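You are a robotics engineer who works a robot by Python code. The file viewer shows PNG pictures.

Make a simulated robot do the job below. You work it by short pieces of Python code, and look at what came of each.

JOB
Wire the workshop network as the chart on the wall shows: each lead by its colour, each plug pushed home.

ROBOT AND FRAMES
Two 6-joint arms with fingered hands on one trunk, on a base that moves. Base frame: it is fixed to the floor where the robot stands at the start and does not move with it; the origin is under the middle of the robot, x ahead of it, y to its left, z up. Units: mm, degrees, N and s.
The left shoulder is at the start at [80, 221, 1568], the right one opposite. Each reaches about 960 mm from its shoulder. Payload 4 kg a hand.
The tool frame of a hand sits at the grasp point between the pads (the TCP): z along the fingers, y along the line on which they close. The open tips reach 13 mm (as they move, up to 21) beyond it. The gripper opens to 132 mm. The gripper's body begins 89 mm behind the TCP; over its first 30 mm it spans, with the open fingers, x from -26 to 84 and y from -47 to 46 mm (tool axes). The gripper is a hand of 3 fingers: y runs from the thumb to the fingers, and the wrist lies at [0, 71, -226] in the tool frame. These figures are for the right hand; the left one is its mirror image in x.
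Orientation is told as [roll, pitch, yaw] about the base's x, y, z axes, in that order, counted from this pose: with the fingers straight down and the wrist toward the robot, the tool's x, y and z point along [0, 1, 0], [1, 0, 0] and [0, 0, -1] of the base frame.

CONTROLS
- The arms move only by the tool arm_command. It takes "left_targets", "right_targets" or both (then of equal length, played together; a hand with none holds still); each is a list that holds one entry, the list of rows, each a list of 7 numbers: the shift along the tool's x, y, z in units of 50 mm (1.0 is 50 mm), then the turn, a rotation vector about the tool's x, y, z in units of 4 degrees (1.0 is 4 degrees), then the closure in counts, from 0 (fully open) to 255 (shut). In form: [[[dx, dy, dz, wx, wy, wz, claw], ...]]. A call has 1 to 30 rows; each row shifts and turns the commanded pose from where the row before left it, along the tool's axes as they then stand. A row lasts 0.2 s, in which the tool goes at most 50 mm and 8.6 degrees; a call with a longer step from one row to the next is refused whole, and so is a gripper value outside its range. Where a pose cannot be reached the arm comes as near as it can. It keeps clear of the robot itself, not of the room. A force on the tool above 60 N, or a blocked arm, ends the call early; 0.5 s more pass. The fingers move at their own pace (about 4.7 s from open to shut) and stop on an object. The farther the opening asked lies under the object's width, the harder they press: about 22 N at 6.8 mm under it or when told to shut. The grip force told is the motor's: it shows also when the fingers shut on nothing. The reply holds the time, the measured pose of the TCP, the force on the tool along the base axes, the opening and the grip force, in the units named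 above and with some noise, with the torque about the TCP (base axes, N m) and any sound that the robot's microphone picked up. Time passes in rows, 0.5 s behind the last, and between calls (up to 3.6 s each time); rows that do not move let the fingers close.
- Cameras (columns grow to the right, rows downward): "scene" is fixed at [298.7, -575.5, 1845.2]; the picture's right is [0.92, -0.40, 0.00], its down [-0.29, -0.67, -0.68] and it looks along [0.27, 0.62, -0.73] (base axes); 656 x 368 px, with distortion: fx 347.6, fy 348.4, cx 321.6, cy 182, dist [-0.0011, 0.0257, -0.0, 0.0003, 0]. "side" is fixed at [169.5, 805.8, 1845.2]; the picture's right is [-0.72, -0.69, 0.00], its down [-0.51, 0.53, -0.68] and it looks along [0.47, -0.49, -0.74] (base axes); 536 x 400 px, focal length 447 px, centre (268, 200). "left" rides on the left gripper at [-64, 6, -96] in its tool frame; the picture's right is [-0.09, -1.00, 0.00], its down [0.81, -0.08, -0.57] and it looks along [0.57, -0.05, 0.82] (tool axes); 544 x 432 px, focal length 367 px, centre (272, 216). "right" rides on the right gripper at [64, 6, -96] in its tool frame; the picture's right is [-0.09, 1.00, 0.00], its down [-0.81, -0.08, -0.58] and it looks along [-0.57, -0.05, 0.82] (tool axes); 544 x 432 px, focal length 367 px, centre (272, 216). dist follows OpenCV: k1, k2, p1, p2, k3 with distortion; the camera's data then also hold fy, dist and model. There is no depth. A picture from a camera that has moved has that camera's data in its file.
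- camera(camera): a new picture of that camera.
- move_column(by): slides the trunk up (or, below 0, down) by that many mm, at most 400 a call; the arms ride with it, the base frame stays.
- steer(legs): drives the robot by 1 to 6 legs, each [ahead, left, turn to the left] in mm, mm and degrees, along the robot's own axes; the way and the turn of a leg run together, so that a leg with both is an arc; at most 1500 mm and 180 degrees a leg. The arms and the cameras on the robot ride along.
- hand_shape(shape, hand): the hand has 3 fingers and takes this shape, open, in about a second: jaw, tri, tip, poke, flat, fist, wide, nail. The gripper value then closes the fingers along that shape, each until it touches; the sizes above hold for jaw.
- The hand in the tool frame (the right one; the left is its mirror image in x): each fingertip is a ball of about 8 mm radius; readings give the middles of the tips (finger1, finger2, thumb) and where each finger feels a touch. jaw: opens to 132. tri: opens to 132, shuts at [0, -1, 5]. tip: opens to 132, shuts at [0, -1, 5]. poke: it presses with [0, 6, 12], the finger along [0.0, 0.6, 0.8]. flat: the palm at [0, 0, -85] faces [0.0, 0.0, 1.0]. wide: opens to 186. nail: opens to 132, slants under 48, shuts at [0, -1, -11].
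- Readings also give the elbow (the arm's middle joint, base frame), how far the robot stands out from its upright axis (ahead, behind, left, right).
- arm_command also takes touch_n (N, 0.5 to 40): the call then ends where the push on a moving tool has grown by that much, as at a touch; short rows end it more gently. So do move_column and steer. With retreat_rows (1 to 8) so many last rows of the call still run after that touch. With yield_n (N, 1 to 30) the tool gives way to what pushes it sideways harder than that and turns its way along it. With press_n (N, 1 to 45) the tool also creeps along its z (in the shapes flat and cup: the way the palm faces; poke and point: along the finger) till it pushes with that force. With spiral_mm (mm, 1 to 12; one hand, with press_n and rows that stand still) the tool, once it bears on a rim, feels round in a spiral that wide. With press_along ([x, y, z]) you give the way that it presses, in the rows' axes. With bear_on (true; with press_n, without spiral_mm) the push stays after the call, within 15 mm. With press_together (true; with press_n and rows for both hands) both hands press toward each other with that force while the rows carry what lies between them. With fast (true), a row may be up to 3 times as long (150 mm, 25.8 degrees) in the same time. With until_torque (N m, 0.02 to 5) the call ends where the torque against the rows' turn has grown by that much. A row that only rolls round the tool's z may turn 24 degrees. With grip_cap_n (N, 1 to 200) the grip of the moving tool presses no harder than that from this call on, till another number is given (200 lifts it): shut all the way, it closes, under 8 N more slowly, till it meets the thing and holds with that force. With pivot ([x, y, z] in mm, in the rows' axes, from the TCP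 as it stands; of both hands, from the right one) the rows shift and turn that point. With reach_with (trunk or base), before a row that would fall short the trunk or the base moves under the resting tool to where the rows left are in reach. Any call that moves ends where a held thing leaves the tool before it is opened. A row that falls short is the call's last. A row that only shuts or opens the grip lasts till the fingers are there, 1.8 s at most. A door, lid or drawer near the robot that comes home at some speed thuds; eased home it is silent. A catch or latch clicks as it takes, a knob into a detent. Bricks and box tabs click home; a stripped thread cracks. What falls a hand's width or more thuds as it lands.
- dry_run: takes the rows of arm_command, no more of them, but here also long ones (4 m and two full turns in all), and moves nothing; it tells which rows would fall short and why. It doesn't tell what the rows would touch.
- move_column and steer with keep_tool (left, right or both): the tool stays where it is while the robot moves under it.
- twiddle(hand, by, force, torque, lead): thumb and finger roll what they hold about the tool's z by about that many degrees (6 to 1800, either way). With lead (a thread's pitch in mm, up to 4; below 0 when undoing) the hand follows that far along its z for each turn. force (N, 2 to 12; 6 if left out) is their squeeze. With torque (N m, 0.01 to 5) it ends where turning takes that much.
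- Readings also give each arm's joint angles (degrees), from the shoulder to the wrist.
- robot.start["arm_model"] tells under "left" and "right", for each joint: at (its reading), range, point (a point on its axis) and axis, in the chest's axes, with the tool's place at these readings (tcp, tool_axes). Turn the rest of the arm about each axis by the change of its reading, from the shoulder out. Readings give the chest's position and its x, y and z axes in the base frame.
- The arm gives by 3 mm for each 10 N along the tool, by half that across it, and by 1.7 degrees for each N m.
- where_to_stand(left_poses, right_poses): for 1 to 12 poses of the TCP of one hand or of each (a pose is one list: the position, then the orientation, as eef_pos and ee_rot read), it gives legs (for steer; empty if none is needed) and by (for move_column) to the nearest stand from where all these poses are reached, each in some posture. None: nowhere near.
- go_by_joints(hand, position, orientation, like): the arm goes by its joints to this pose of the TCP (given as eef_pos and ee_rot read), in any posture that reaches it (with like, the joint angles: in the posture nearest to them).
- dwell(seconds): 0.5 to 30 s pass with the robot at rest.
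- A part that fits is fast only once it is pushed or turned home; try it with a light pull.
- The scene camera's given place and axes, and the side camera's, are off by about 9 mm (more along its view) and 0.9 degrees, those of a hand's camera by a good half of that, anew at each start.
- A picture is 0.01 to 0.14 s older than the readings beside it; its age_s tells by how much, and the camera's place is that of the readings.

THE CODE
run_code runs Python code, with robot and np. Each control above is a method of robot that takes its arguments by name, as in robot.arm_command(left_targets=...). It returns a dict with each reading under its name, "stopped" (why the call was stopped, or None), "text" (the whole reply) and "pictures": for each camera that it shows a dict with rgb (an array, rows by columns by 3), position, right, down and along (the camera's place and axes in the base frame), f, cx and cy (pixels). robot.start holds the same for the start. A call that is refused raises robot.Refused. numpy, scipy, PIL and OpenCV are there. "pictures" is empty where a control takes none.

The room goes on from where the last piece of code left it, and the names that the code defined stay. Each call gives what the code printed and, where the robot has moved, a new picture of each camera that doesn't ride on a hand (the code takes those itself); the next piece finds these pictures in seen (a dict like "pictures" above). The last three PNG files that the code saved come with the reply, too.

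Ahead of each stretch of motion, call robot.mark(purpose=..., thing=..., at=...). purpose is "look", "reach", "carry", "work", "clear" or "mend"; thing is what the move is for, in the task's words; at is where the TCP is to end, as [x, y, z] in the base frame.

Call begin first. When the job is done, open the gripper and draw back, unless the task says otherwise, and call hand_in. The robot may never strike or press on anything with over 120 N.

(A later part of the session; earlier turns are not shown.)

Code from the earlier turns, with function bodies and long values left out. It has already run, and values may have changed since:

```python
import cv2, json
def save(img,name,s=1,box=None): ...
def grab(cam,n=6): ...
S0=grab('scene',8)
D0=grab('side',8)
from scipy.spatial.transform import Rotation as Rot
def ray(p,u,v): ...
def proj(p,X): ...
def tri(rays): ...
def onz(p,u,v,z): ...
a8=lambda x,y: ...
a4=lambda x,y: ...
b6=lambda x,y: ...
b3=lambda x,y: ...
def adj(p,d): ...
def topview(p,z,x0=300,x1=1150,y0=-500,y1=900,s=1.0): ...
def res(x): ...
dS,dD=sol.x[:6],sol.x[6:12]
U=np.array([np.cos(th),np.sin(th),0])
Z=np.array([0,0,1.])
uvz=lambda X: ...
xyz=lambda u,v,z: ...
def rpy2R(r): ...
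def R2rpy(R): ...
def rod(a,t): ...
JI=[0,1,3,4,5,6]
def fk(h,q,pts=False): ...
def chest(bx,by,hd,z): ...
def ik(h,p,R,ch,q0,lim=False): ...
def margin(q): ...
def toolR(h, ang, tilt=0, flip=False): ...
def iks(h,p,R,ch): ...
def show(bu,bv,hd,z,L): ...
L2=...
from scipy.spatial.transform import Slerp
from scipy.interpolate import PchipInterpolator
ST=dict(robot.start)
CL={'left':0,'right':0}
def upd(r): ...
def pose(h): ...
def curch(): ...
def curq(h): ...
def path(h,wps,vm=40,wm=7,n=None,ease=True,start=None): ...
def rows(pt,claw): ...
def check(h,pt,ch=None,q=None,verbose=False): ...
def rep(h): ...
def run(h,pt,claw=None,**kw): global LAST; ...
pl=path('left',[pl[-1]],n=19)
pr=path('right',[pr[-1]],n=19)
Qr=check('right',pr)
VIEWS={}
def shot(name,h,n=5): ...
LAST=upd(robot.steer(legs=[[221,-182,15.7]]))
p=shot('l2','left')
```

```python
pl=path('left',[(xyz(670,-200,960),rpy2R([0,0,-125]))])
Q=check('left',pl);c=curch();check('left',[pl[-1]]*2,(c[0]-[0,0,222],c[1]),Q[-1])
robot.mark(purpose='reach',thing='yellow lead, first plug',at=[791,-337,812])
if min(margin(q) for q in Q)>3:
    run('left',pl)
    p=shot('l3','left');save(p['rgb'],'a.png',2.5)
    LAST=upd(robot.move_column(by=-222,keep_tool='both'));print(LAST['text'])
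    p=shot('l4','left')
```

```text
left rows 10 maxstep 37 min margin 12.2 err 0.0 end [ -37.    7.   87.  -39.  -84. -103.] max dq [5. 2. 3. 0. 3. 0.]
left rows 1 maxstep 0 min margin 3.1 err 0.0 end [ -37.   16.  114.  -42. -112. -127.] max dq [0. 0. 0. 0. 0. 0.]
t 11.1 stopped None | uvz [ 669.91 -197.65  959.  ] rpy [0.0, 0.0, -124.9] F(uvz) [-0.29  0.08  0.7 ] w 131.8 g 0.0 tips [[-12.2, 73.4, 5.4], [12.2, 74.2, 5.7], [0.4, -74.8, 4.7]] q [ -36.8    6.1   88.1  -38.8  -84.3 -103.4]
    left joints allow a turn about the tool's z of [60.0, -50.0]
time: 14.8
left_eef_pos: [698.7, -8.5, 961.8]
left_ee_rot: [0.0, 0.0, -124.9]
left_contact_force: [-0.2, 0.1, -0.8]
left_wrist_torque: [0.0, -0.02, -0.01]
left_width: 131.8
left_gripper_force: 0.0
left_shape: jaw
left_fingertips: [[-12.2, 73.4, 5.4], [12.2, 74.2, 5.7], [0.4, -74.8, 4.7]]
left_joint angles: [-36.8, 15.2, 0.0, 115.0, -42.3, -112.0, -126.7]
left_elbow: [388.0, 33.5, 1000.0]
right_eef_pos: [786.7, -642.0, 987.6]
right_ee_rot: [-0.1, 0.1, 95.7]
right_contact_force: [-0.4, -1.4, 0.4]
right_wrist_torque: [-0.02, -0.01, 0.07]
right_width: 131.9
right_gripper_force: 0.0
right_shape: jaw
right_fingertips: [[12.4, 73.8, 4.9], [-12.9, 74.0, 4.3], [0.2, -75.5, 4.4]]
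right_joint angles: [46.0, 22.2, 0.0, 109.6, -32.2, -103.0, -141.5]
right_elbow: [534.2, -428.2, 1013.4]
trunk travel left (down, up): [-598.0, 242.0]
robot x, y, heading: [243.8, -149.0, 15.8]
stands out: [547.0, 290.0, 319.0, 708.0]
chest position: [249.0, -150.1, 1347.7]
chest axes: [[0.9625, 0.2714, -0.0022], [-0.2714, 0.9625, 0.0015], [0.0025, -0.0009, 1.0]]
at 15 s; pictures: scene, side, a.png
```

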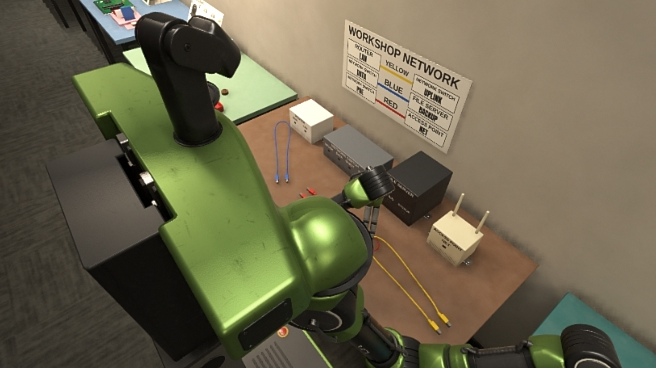

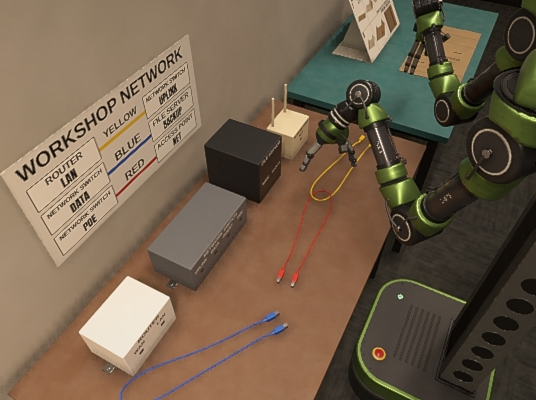

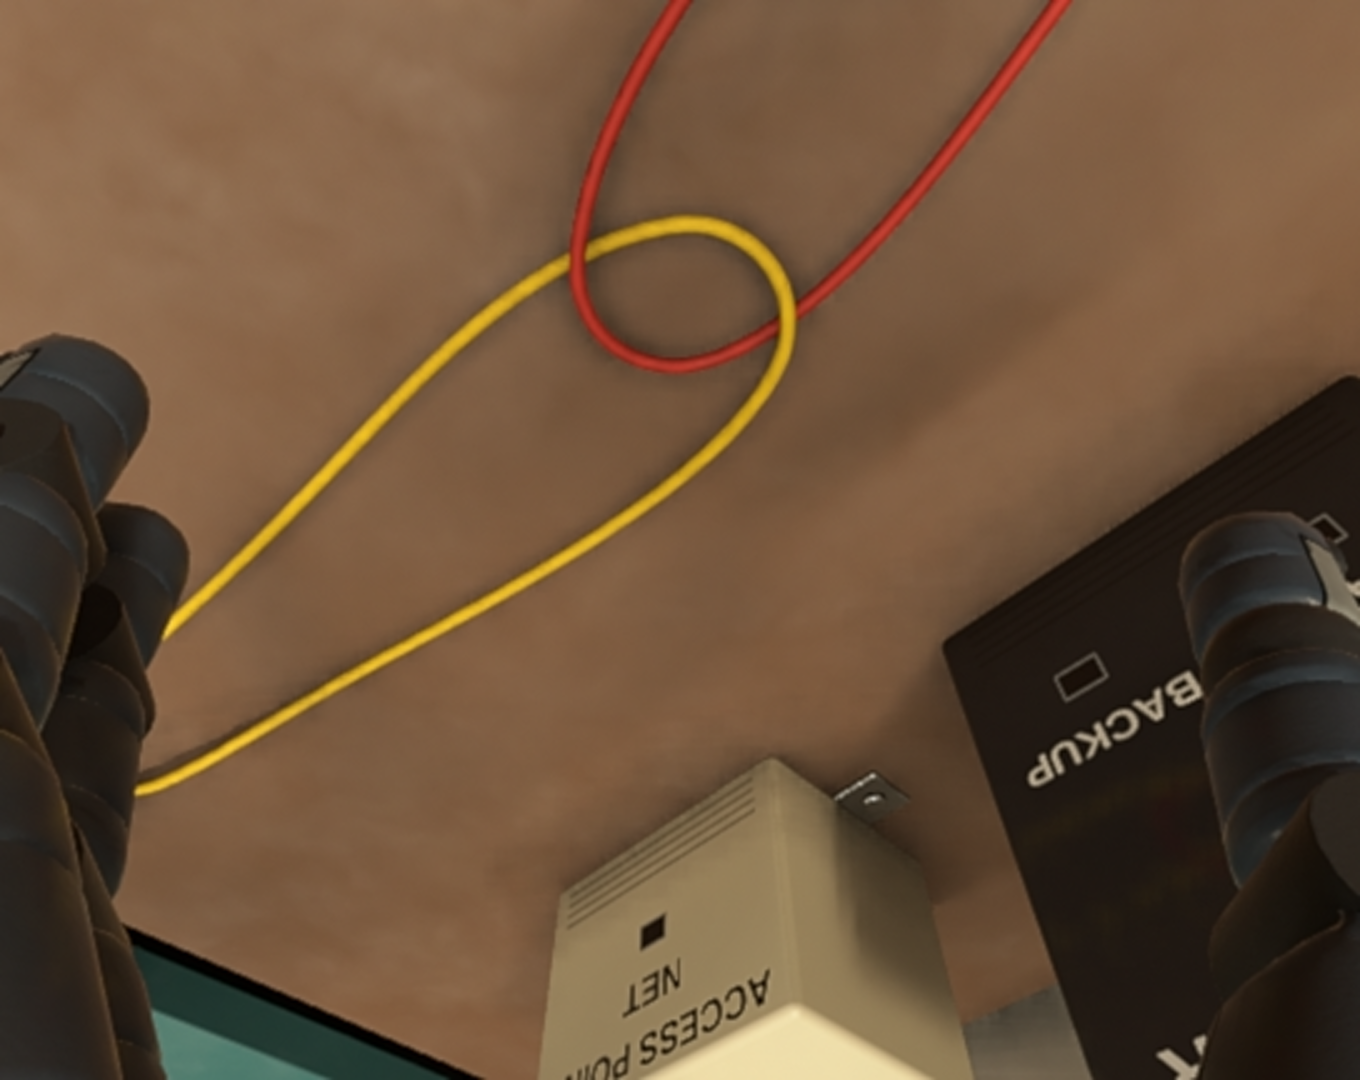

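```python
def crop(p,cx,cy,w,h,s,gain=1.0,grid=True,gam=1.0):
    x0=int(cx-w/2);y0=int(cy-h/2)
    src=p['f32'] if 'f32' in p else p['rgb'].astype(np.float32)
    A=np.array([[1/s,0,x0+.5/s-.5],[0,1/s,y0+.5/s-.5]])
    im=cv2.warpAffine(src.astype(np.float32),A,(int(w*s),int(h*s)),flags=cv2.INTER_CUBIC|cv2.WARP_INVERSE_MAP)
    im=np.ascontiguousarray((255*np.clip(im*gain/255,0,1)**gam).astype(np.uint8))
    if grid:
        g=10 if s>=5 else 20
        for x in range((x0//g+1)*g,x0+w,g):
            cv2.putText(im,str(x),(int((x-x0)*s)-10,12),0,.4,(0,255,255),1)
            for y in range((y0//g+1)*g,y0+h,g): cv2.circle(im,(int((x-x0)*s),int((y-y0)*s)),1,(0,255,255),-1)
        for y in range((y0//g+1)*g,y0+h,g): cv2.putText(im,str(y),(0,int((y-y0)*s)+4),0,.4,(0,255,255),1)
    crop.o=(x0,y0,s)
    return im
save(np.hstack([crop(VIEWS['l1'],250,175,70,70,10),crop(VIEWS['l2'],305,45,70,70,10)]),'a.png')
save(np.hstack([crop(VIEWS['l1'],385,115,100,80,7),crop(VIEWS['l3'],430,270,50,40,14,2)]),'b.png')
c25=lambda x,y:(x/2.5,y/2.5)
for k,a,b in[('POE',(519,854),(472,602)),('GUEST',(652,838),(642,614)),('DATA',(789,823),(806,626)),('UPLINK',(931,806),(970,638)),('FRbot',(465,789),(406,530)),('FLbot',(989,723),(1026,576)),('FRtop',(421,967),(331,694)),('FLtop',(1053,902),(1112,746))]:
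    X,e=tri([ray(VIEWS['l1'],*c25(*a)),ray(VIEWS['l2'],*c25(*b))]);print(k,uvz(X),e)
```

```text
POE [839.43  25.52 861.68] [0.00695586066365096, 0.006955860663788034]
GUEST [839.69  90.83 861.17] [0.001270517308517654, 0.0012705173085920402]
DATA [840.8  155.75 860.41] [0.46537443785028365, 0.46537443785024746]
UPLINK [841.2  221.72 859.89] [0.3630910676230876, 0.3630910676230969]
FRbot [840.45 -10.78 816.26] [0.27013865857701613, 0.27013865857682545]
FLbot [843.55 260.58 812.11] [0.7713148874920852, 0.7713148874923106]
FRtop [839.38 -11.26 914.77] [0.15546440829589098, 0.15546440829584532]
FLtop [841.74 259.28 913.05] [0.6812646318602765, 0.6812646318601379]
at 15 s; pictures: a.png, b.png
```

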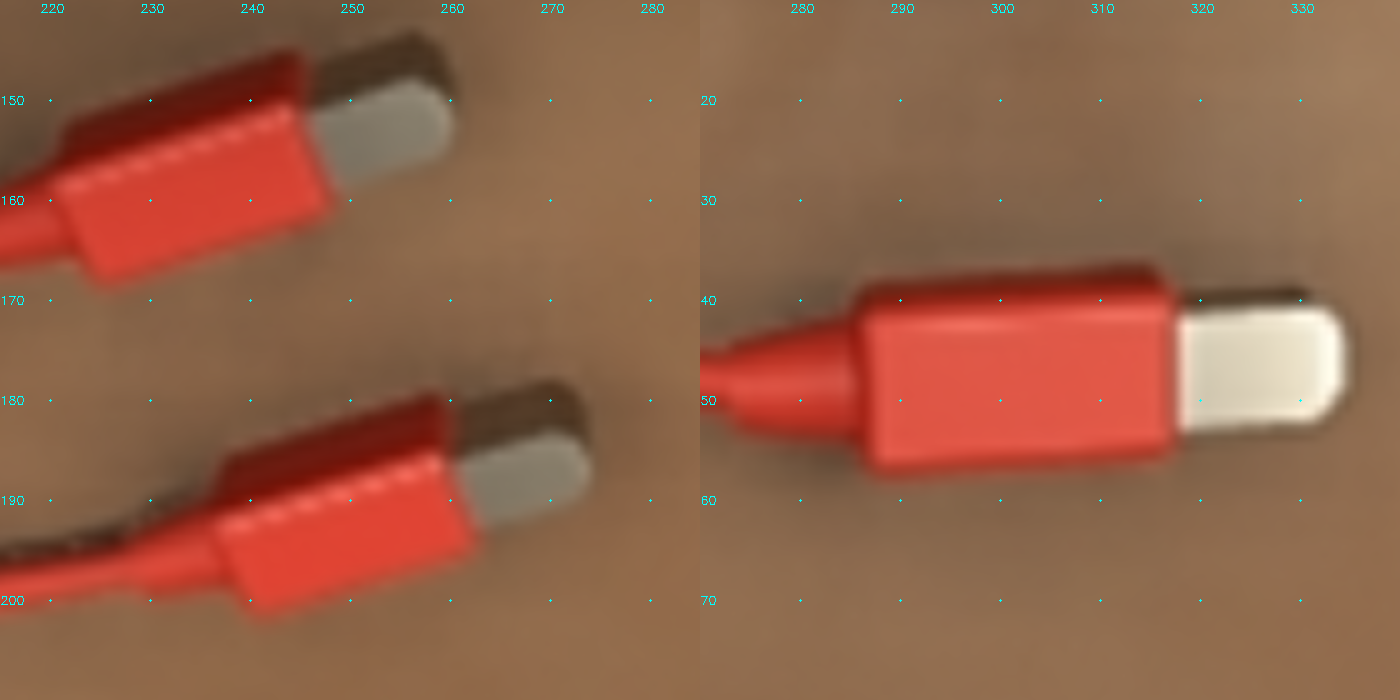

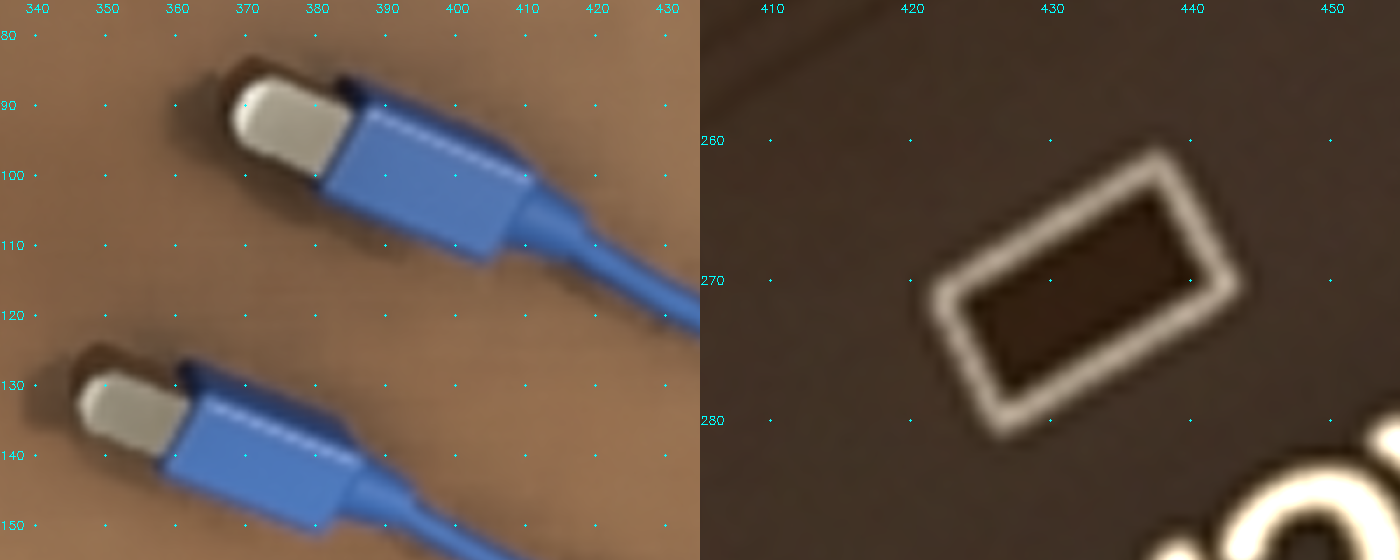

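```python
robot.mark(purpose='reach',thing='yellow lead, first plug',at=[791,-337,820])
LAST=upd(robot.hand_shape(shape='tip',hand='left'));rep('left')
pl=path('left',[(np.array([785,-325,885.]),toolR('left',-84))],n=16)
Q=check('left',pl)
if min(margin(q) for q in Q)>2:
    run('left',pl,200)
    p=shot('l5','left');save(p['rgb'],'a.png',2.5)
```

```text
t 15.8 stopped None | uvz [ 670.28 -197.44  961.3 ] rpy [0.0, 0.0, -124.9] F(uvz) [ 0.17 -0.15 -0.1 ] w 131.8 g 0.1 tips [[-12.2, 73.4, 5.4], [12.2, 74.2, 5.7], [0.4, -74.8, 4.7]] q [ -36.8   15.2  114.9  -42.3 -112.  -126.7]
left rows 16 maxstep 24 min margin 3.3 err 0.0 end [ -58.   40.   60.  -30.  -74. -130.] max dq [2. 3. 6. 1. 4. 1.]
t 19.3 stopped None | uvz [ 665.97 -523.55  884.8 ] rpy [-0.2, 0.1, -173.8] F(uvz) [ 0.37  0.21 -0.4 ] w 27.5 g 0.0 tips [[-11.8, 21.9, 5.8], [12.1, 21.7, 5.7], [-0.2, -22.4, 3.7]] q [ -58.7   39.8   61.1  -30.6  -74.3 -129.5]
    left joints allow a turn about the tool's z of [30.0, -60.0]
at 19 s; pictures: scene, side, a.png
```

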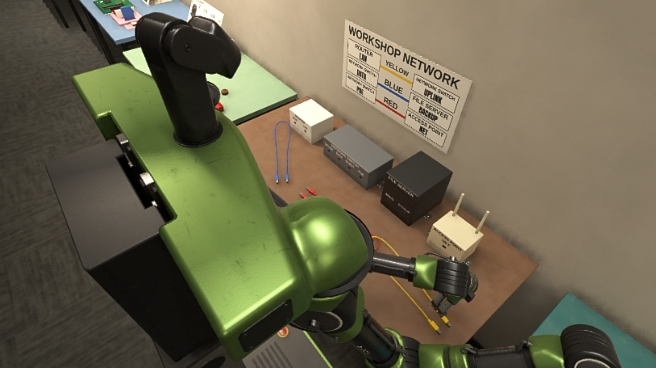

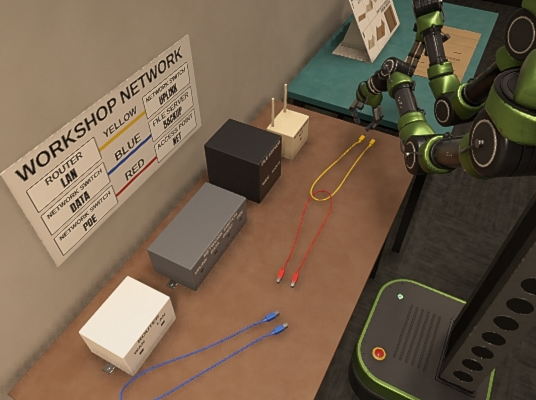

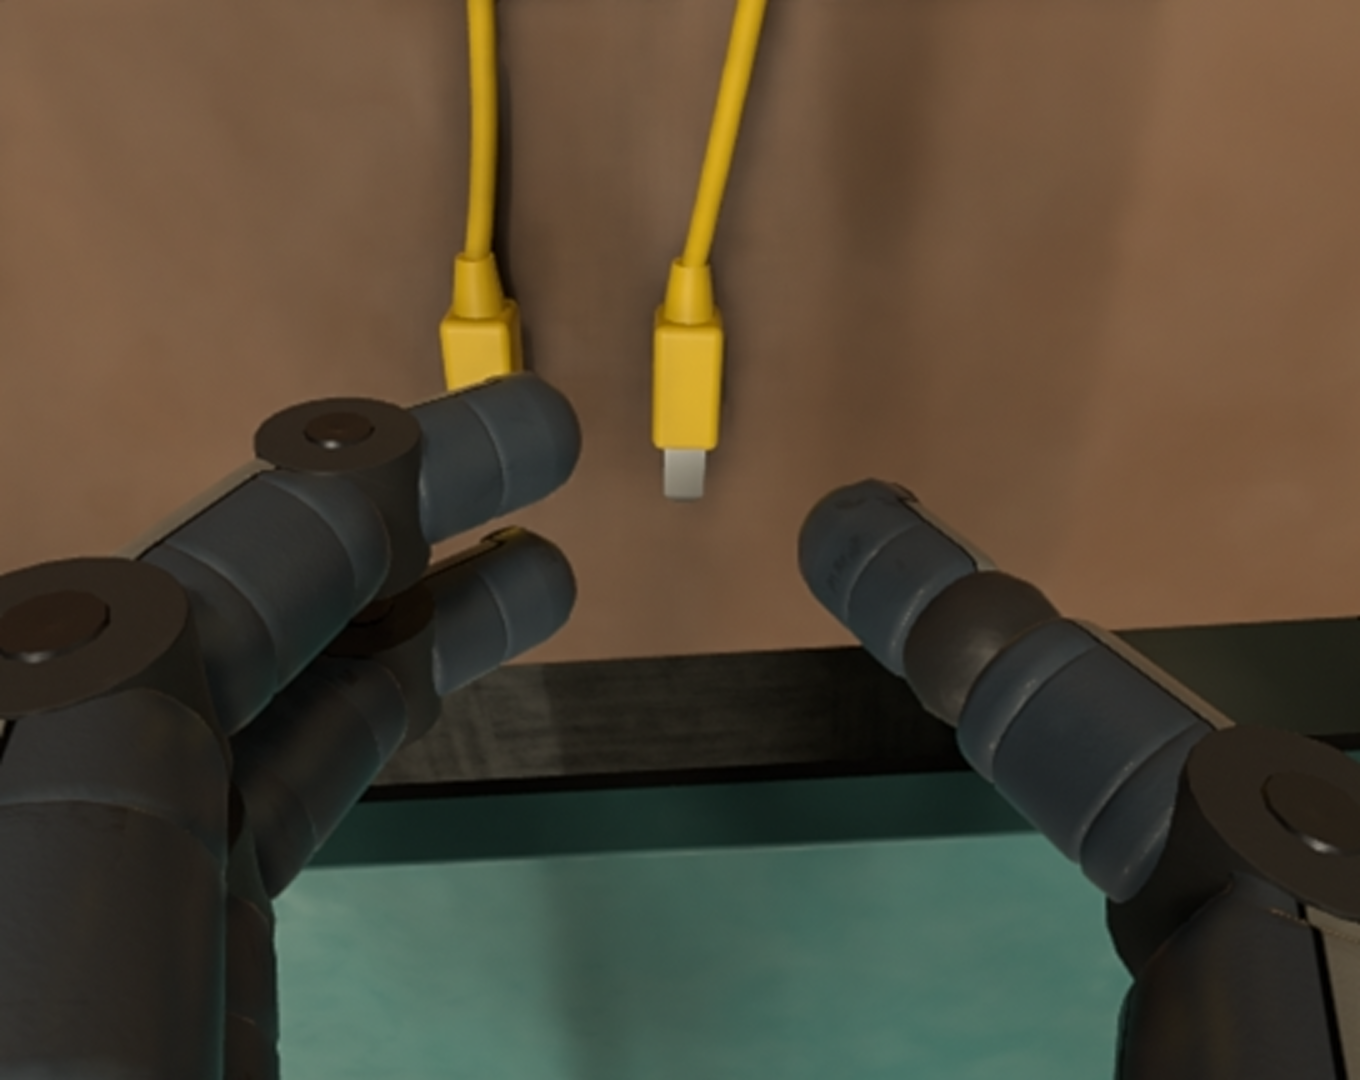

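```python
p=VIEWS['l5']
save(crop(p,240,155,140,120,10),'a.png')
from scipy.ndimage import map_coordinates, gaussian_filter
def samp(img,uv):
    uv=np.asarray(uv);return np.stack([map_coordinates(img[...,c],[uv[...,1]-.5,uv[...,0]-.5],order=3,mode='nearest') for c in range(3)],-1)
def edge_pts(p,pts,nrm,rng=4):
    t=np.arange(-rng,rng+.01,.1)
    uv=pts[:,None,:]+t[None,:,None]*nrm[:,None,:]
    v=samp(p['f32'],uv);g=np.linalg.norm(np.gradient(gaussian_filter(v,(0,4,0)),axis=1),axis=2)
    i=g.argmax(1);return uv[np.arange(len(pts)),i],g.max(1)
def arc(p,c,r,a0,a1,rng=4):
    a=np.radians(np.linspace(a0,a1,14));n=np.c_[np.cos(a),np.sin(a)]
    return edge_pts(p,np.array(c)+r*n,n,rng)[0]
ARC=[('l5',0,arc(p,(208,175),24.5,-65,65)),('l5',1,arc(p,(208,236),22,-55,55)),('l5',2,arc(p,(343,218),23.5,150,250)),
     ('l3',0,arc(VIEWS['l3'],(31,162),28,-65,20)),('l3',1,arc(VIEWS['l3'],(52,225),23,-80,20)),('l1',2,arc(VIEWS['l1'],(498,231),25,170,250))]
ims={k:crop(VIEWS[k],272,200,544,200,2.5,grid=False) for k in('l5','l3','l1')}
for k,i,e in ARC:
    for q in e: cv2.circle(ims[k],(int(q[0]*2.5),int((q[1]-100)*2.5)),2,(255,0,0),-1)
    t,R=VIEWS[k]['tool'];q=proj(VIEWS[k],t+R@VIEWS[k]['tips'][i]);cv2.circle(ims[k],(int(q[0]*2.5),int((q[1]-100)*2.5)),3,(0,255,0),-1)
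save(np.vstack(list(ims.values())),'b.png')
for k in VIEWS:
    v=VIEWS[k];t,R=v['tool'];print(k,R.T@(v['position']-t),np.round(R.T@v['right'],4).tolist(),np.round(R.T@v['along'],4).tolist())
L=[('l1',186,316),('l1',396,289),('l1',168,387),('l1',421,361),('l2',162,212),('l2',410,230),('l2',132,278),('l2',445,298),('l1',132,323),('l2',88,207),('l3',534,151),('l1',90,355),('l3',530,212),('l3',377,258),('l3',309,303),('l3',225,358),('l3',318,402),('l3',261,372),('l1',466,281),('l1',373,322)]
T_=[crop(VIEWS[k],x,y,24,24,12,1.6) for k,x,y in L]
save(np.vstack([np.hstack(T_[i:i+5]) for i in range(0,20,5)]),'c.png')
```

```text
l1 [-62.7    5.73 -97.01] [-0.0914, -0.9958, 0.0023] [0.5736, -0.0508, 0.8176]
l2 [-65.03   5.2  -95.2 ] [-0.0931, -0.9957, 0.0011] [0.5742, -0.0527, 0.817]
l3 [-62.52   5.45 -96.2 ] [-0.0936, -0.9956, 0.0003] [0.5734, -0.0536, 0.8175]
l4 [-61.34   6.46 -94.8 ] [-0.0919, -0.9957, 0.0004] [0.5726, -0.0526, 0.8181]
l5 [-60.92   3.92 -94.09] [-0.0929, -0.9957, 0.0009] [0.572, -0.0527, 0.8186]
at 19 s; pictures: a.png, b.png, c.png
```

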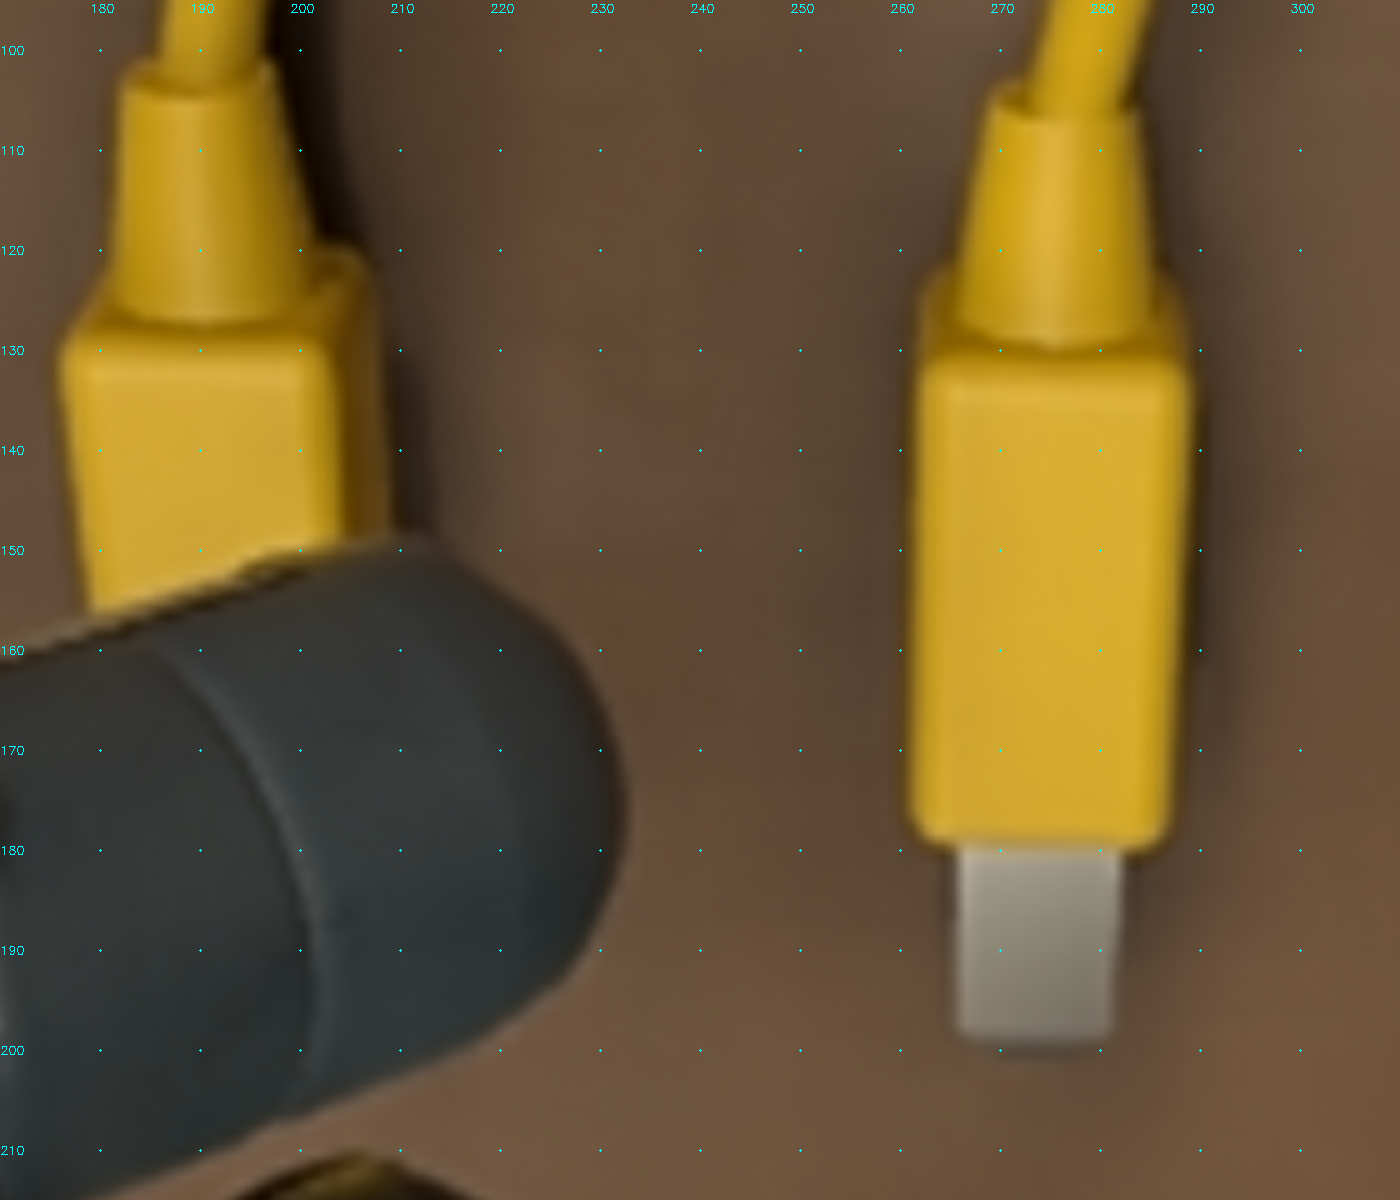

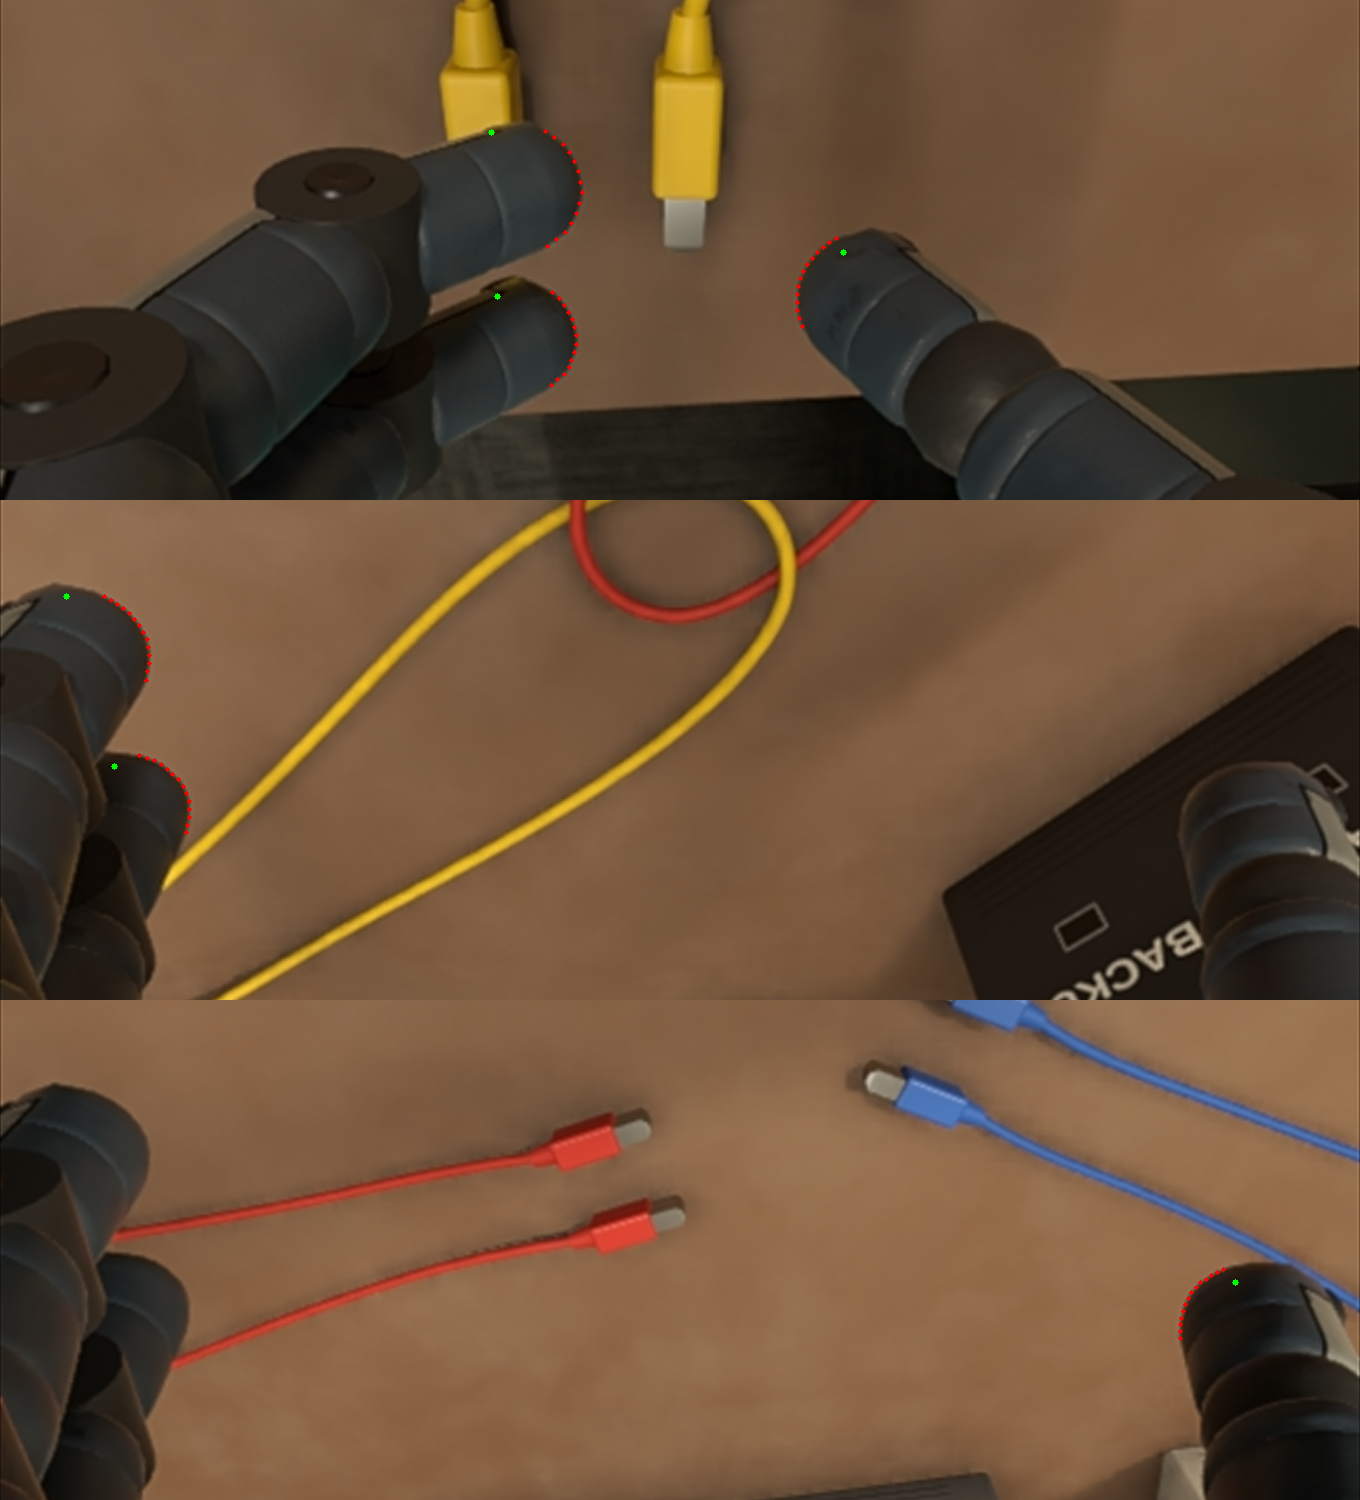

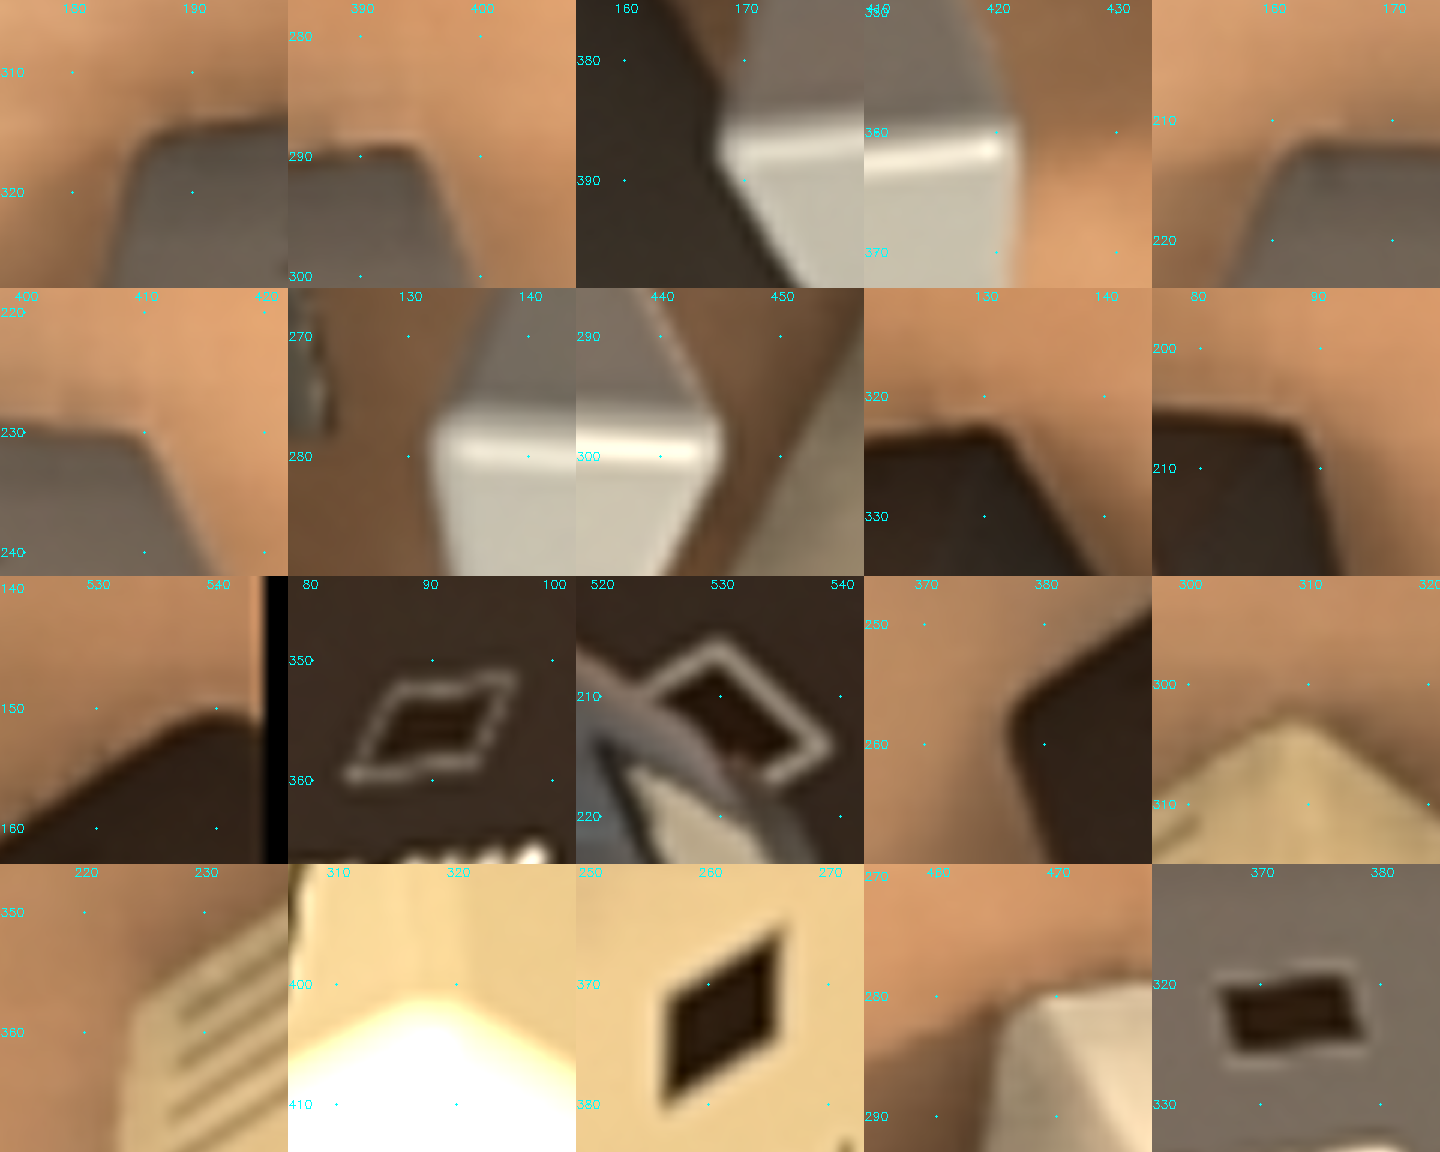

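```python
print({k:v['sd'] for k,v in VIEWS.items()},list(LAST['pictures']))
if 'left' in LAST['pictures']: print(LAST['pictures']['left']['position'],VIEWS['l5']['position'])
r=robot.camera(camera='left');print(r.keys(),r['pictures']['left']['position'])
c=curch();a,b=fk('left',curq('left'));print('fk',c[0]+c[1]@a,ST['left_eef_pos'])
def onu(p,u_,v_,u):
    o,d=ray(p,u_,v_);return o+d*(u-o@U)/(d@U)
for k,pts in[('l3',[(423.3,271.8),(437.3,263.3),(441.3,269.8),(427.2,278.4)]),('l3',[(256.5,371),(266.2,365.2),(265.6,374.6),(256.2,380.5)]),('l1',[(366.3,320.1),(376.9,318.9),(378.6,324.6),(368,325.8)])]:
    print([uvz(onu(VIEWS[k],*q,841)) for q in pts])
p=shot('l5b','left',20)
save(np.hstack([crop(p,274,190,36,40,18,1.5),crop(VIEWS['l2'],322,46,36,40,18,1.0)]),'a.png')
S1=grab('scene',20);D1=grab('side',20)
save(np.hstack([crop(S1,441,325,30,30,16,1.4),crop(D1,286,280,30,30,16,1.2),crop(D1,278,320,30,30,16,1.2)]),'b.png')
save(np.hstack([crop(VIEWS['l1'],262,168,40,56,16,1.8),crop(VIEWS['l1'],366,112,50,56,16,1.5)]),'c.png')
```

```text
{'l1': array([0., 0., 0.]), 'l2': array([0., 0., 0.]), 'l3': array([0., 0., 0.]), 'l4': array([0., 0., 0.]), 'l5': array([0., 0., 0.])} []
dict_keys(['stopped', 'text', 'taken', 'pictures']) [ 772.2 -264.   979.1]
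fk [ 782.11 -327.29  884.76] [782.8, -323.8, 884.8]
[array([ 841.  , -209.52,  855.29]), array([ 841.  , -197.71,  855.14]), array([ 841.  , -197.41,  862.21]), array([ 841.  , -209.05,  862.51])]
[array([ 841.  , -390.46,  855.46]), array([ 841.  , -377.3 ,  855.41]), array([ 841.  , -377.91,  864.58]), array([ 841.  , -390.38,  865.03])]
[array([841.  , 215.8 , 856.22]), array([841.  , 227.97, 856.28]), array([841.  , 228.02, 864.38]), array([841.  , 216.04, 864.35])]
at 19 s; pictures: a.png, b.png, c.png
```

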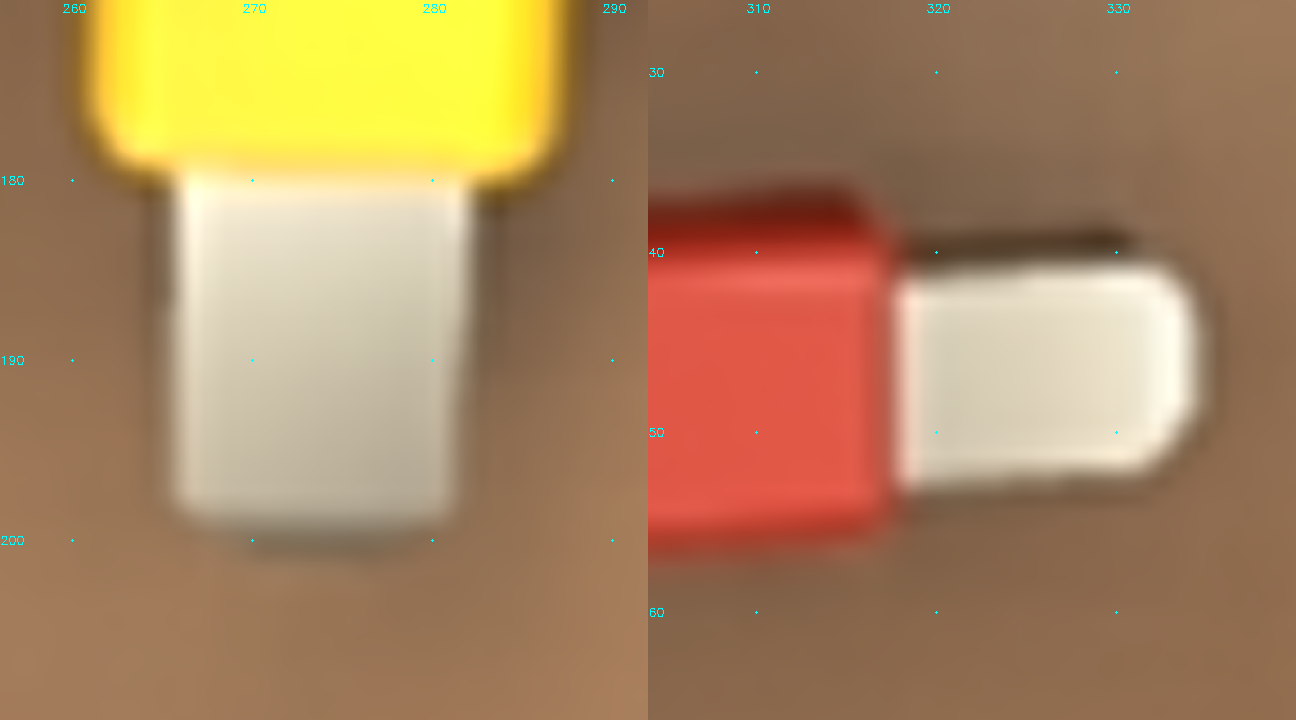

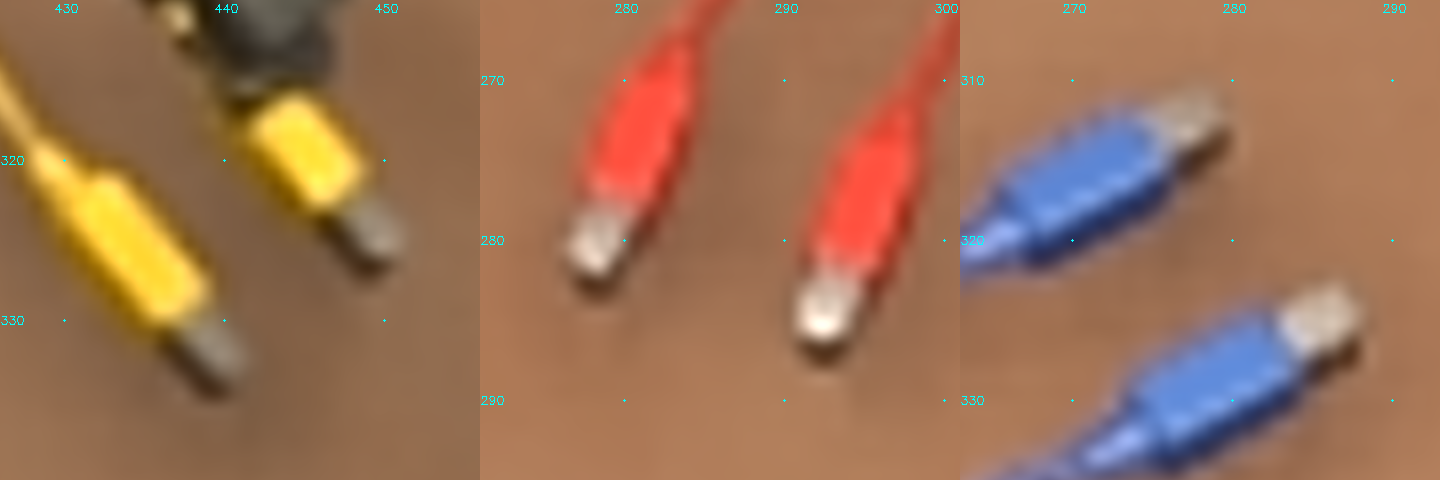

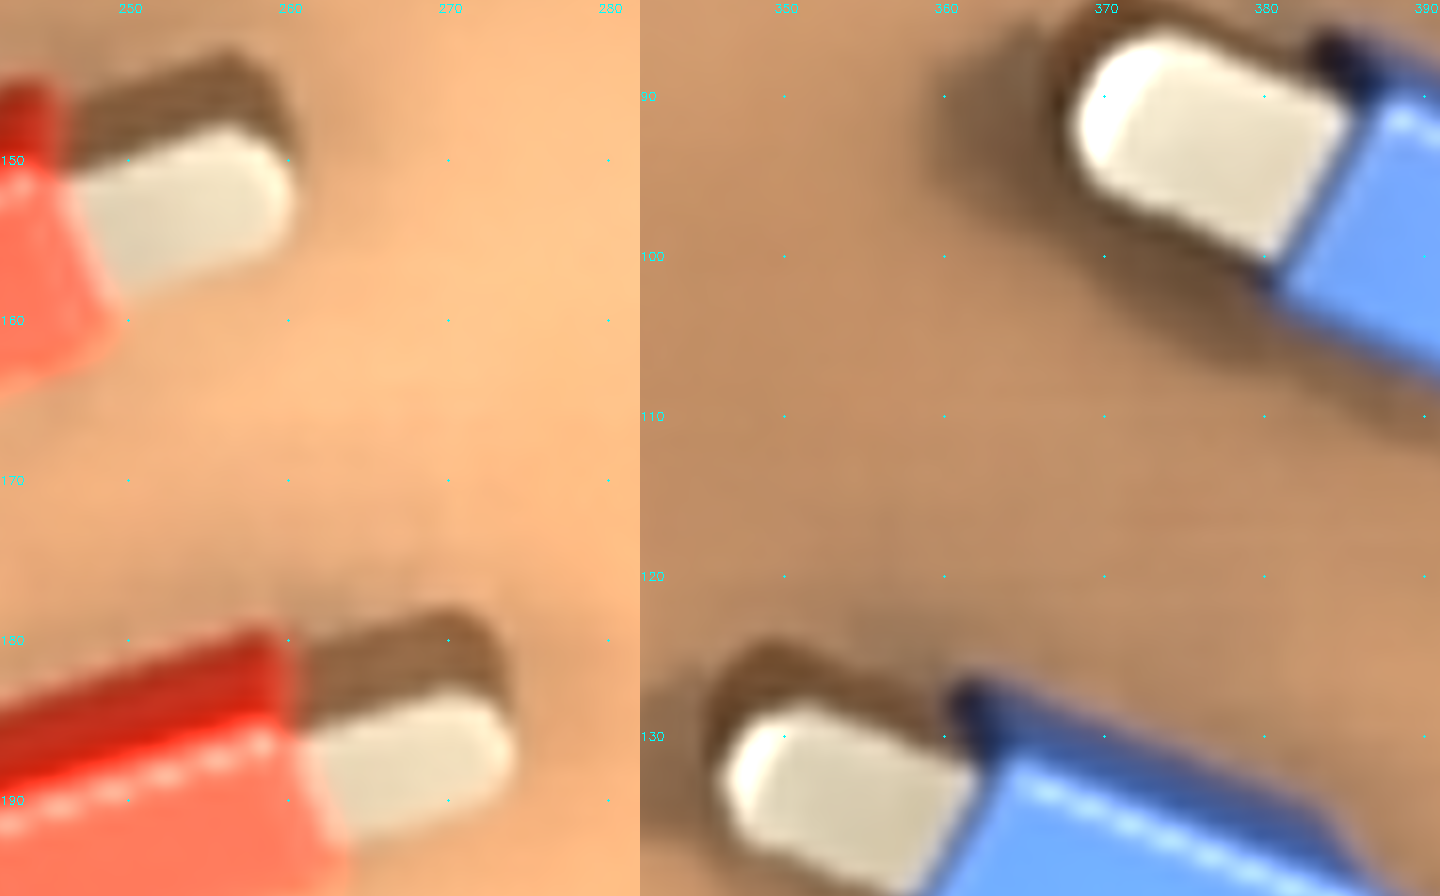

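```python
import matplotlib; matplotlib.use('Agg')
```

```text
Traceback (most recent call last):
  File "code17", line 2, in <module>
    import matplotlib; matplotlib.use('Agg')
    ^^^^^^^^^^^^^^^^^
ModuleNotFoundError: No module named 'matplotlib'
at 19 s; pictures: none, as the robot has not moved
```

```python
def rect(p,c,n,L=30,Wd=18,s=10):
    m=np.cross(Z,n);a=np.arange(-L,L,1/s);b=np.arange(-Wd,Wd,1/s)
    A,B=np.meshgrid(a,b);X=c+A[...,None]*n+B[...,None]*m
    return samp(p['f32'],proj(p,X.reshape(-1,3)).reshape(*A.shape,2)),a,b,m
from scipy.signal import find_peaks
ims=[]
for nm,k,r,f in[('redB','l1',(223,163.5),(246,155.8)),('redA','l1',(238.5,197),(260.8,190)),('blueB','l1',(407.5,106.5),(384,96)),('blueA','l1',(383.5,146),(361,136.5)),('redA2','l2',(286.5,49.3),(317.3,47.8)),('yelA','l5b',(275.5,131.3),(273.8,179.8))]:
    p=VIEWS[k];a_=onz(p,*r,825);b_=onz(p,*f,825);n=(b_-a_)/np.linalg.norm(b_-a_);c=(a_+b_)/2
    im,a,b,m=rect(p,c,n);d=c-p['position'];tn=(d@m)/-d[2]
    print(nm,'len %.1f'%np.linalg.norm(b_-a_),'tan %.3f'%tn)
    for lo,hi in((-8,8),(15,20)):
        pr_=im[:,(a>lo)&(a<hi)].mean(1);g=np.linalg.norm(np.gradient(pr_,axis=0),axis=1)
        pk,_=find_peaks(g,height=g.max()*.15);print('   ',[(round(b[i],1),round(g[i],1)) for i in pk])
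    ims.append(np.clip(im*1.2,0,255).astype(np.uint8))
save(np.vstack([np.hstack(ims[i:i+2]) for i in(0,2,4)]),'a.png')
```

```text
redB len 23.4 tan -0.429
    [(np.float64(-6.1), np.float32(3.0)), (np.float64(4.0), np.float32(2.5)), (np.float64(6.1), np.float32(6.8)), (np.float64(11.0), np.float32(4.6))]
    [(np.float64(-3.9), np.float32(1.6)), (np.float64(4.2), np.float32(8.0)), (np.float64(8.6), np.float32(3.2))]
redA len 23.9 tan -0.555
    [(np.float64(-6.2), np.float32(2.6)), (np.float64(3.8), np.float32(3.0)), (np.float64(6.0), np.float32(7.1)), (np.float64(12.4), np.float32(4.7))]
    [(np.float64(-4.0), np.float32(2.1)), (np.float64(4.2), np.float32(6.7)), (np.float64(9.9), np.float32(2.7))]
blueB len 23.5 tan 0.169
    [(np.float64(-7.9), np.float32(4.7)), (np.float64(-5.6), np.float32(9.4)), (np.float64(-4.3), np.float32(5.3)), (np.float64(5.2), np.float32(5.2)), (np.float64(9.9), np.float32(1.6))]
    [(np.float64(-7.3), np.float32(3.9)), (np.float64(-4.1), np.float32(14.7)), (np.float64(4.2), np.float32(13.8)), (np.float64(9.8), np.float32(2.3))]
blueA len 23.7 tan 0.291
    [(np.float64(-9.1), np.float32(3.8)), (np.float64(-5.6), np.float32(9.4)), (np.float64(-4.0), np.float32(5.3)), (np.float64(5.5), np.float32(4.5))]
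    [(np.float64(-8.7), np.float32(3.1)), (np.float64(-3.8), np.float32(10.4)), (np.float64(4.5), np.float32(8.2)), (np.float64(9.2), np.float32(2.1))]
redA2 len 24.1 tan -0.192
    [(np.float64(-6.2), np.float32(4.2)), (np.float64(-5.0), np.float32(5.9)), (np.float64(4.1), np.float32(2.9)), (np.float64(5.3), np.float32(8.3)), (np.float64(8.1), np.float32(6.9))]
    [(np.float64(-3.6), np.float32(15.4)), (np.float64(4.6), np.float32(23.7)), (np.float64(6.1), np.float32(8.2))]
yelA len 24.4 tan 0.022
    [(np.float64(-6.1), np.float32(14.7)), (np.float64(-4.9), np.float32(3.6)), (np.float64(4.8), np.float32(4.5)), (np.float64(6.1), np.float32(17.2)), (np.float64(7.1), np.float32(4.1))]
    [(np.float64(-3.7), np.float32(18.0)), (np.float64(-3.0), np.float32(3.0)), (np.float64(4.0), np.float32(13.1))]
at 19 s; pictures: a.png
```

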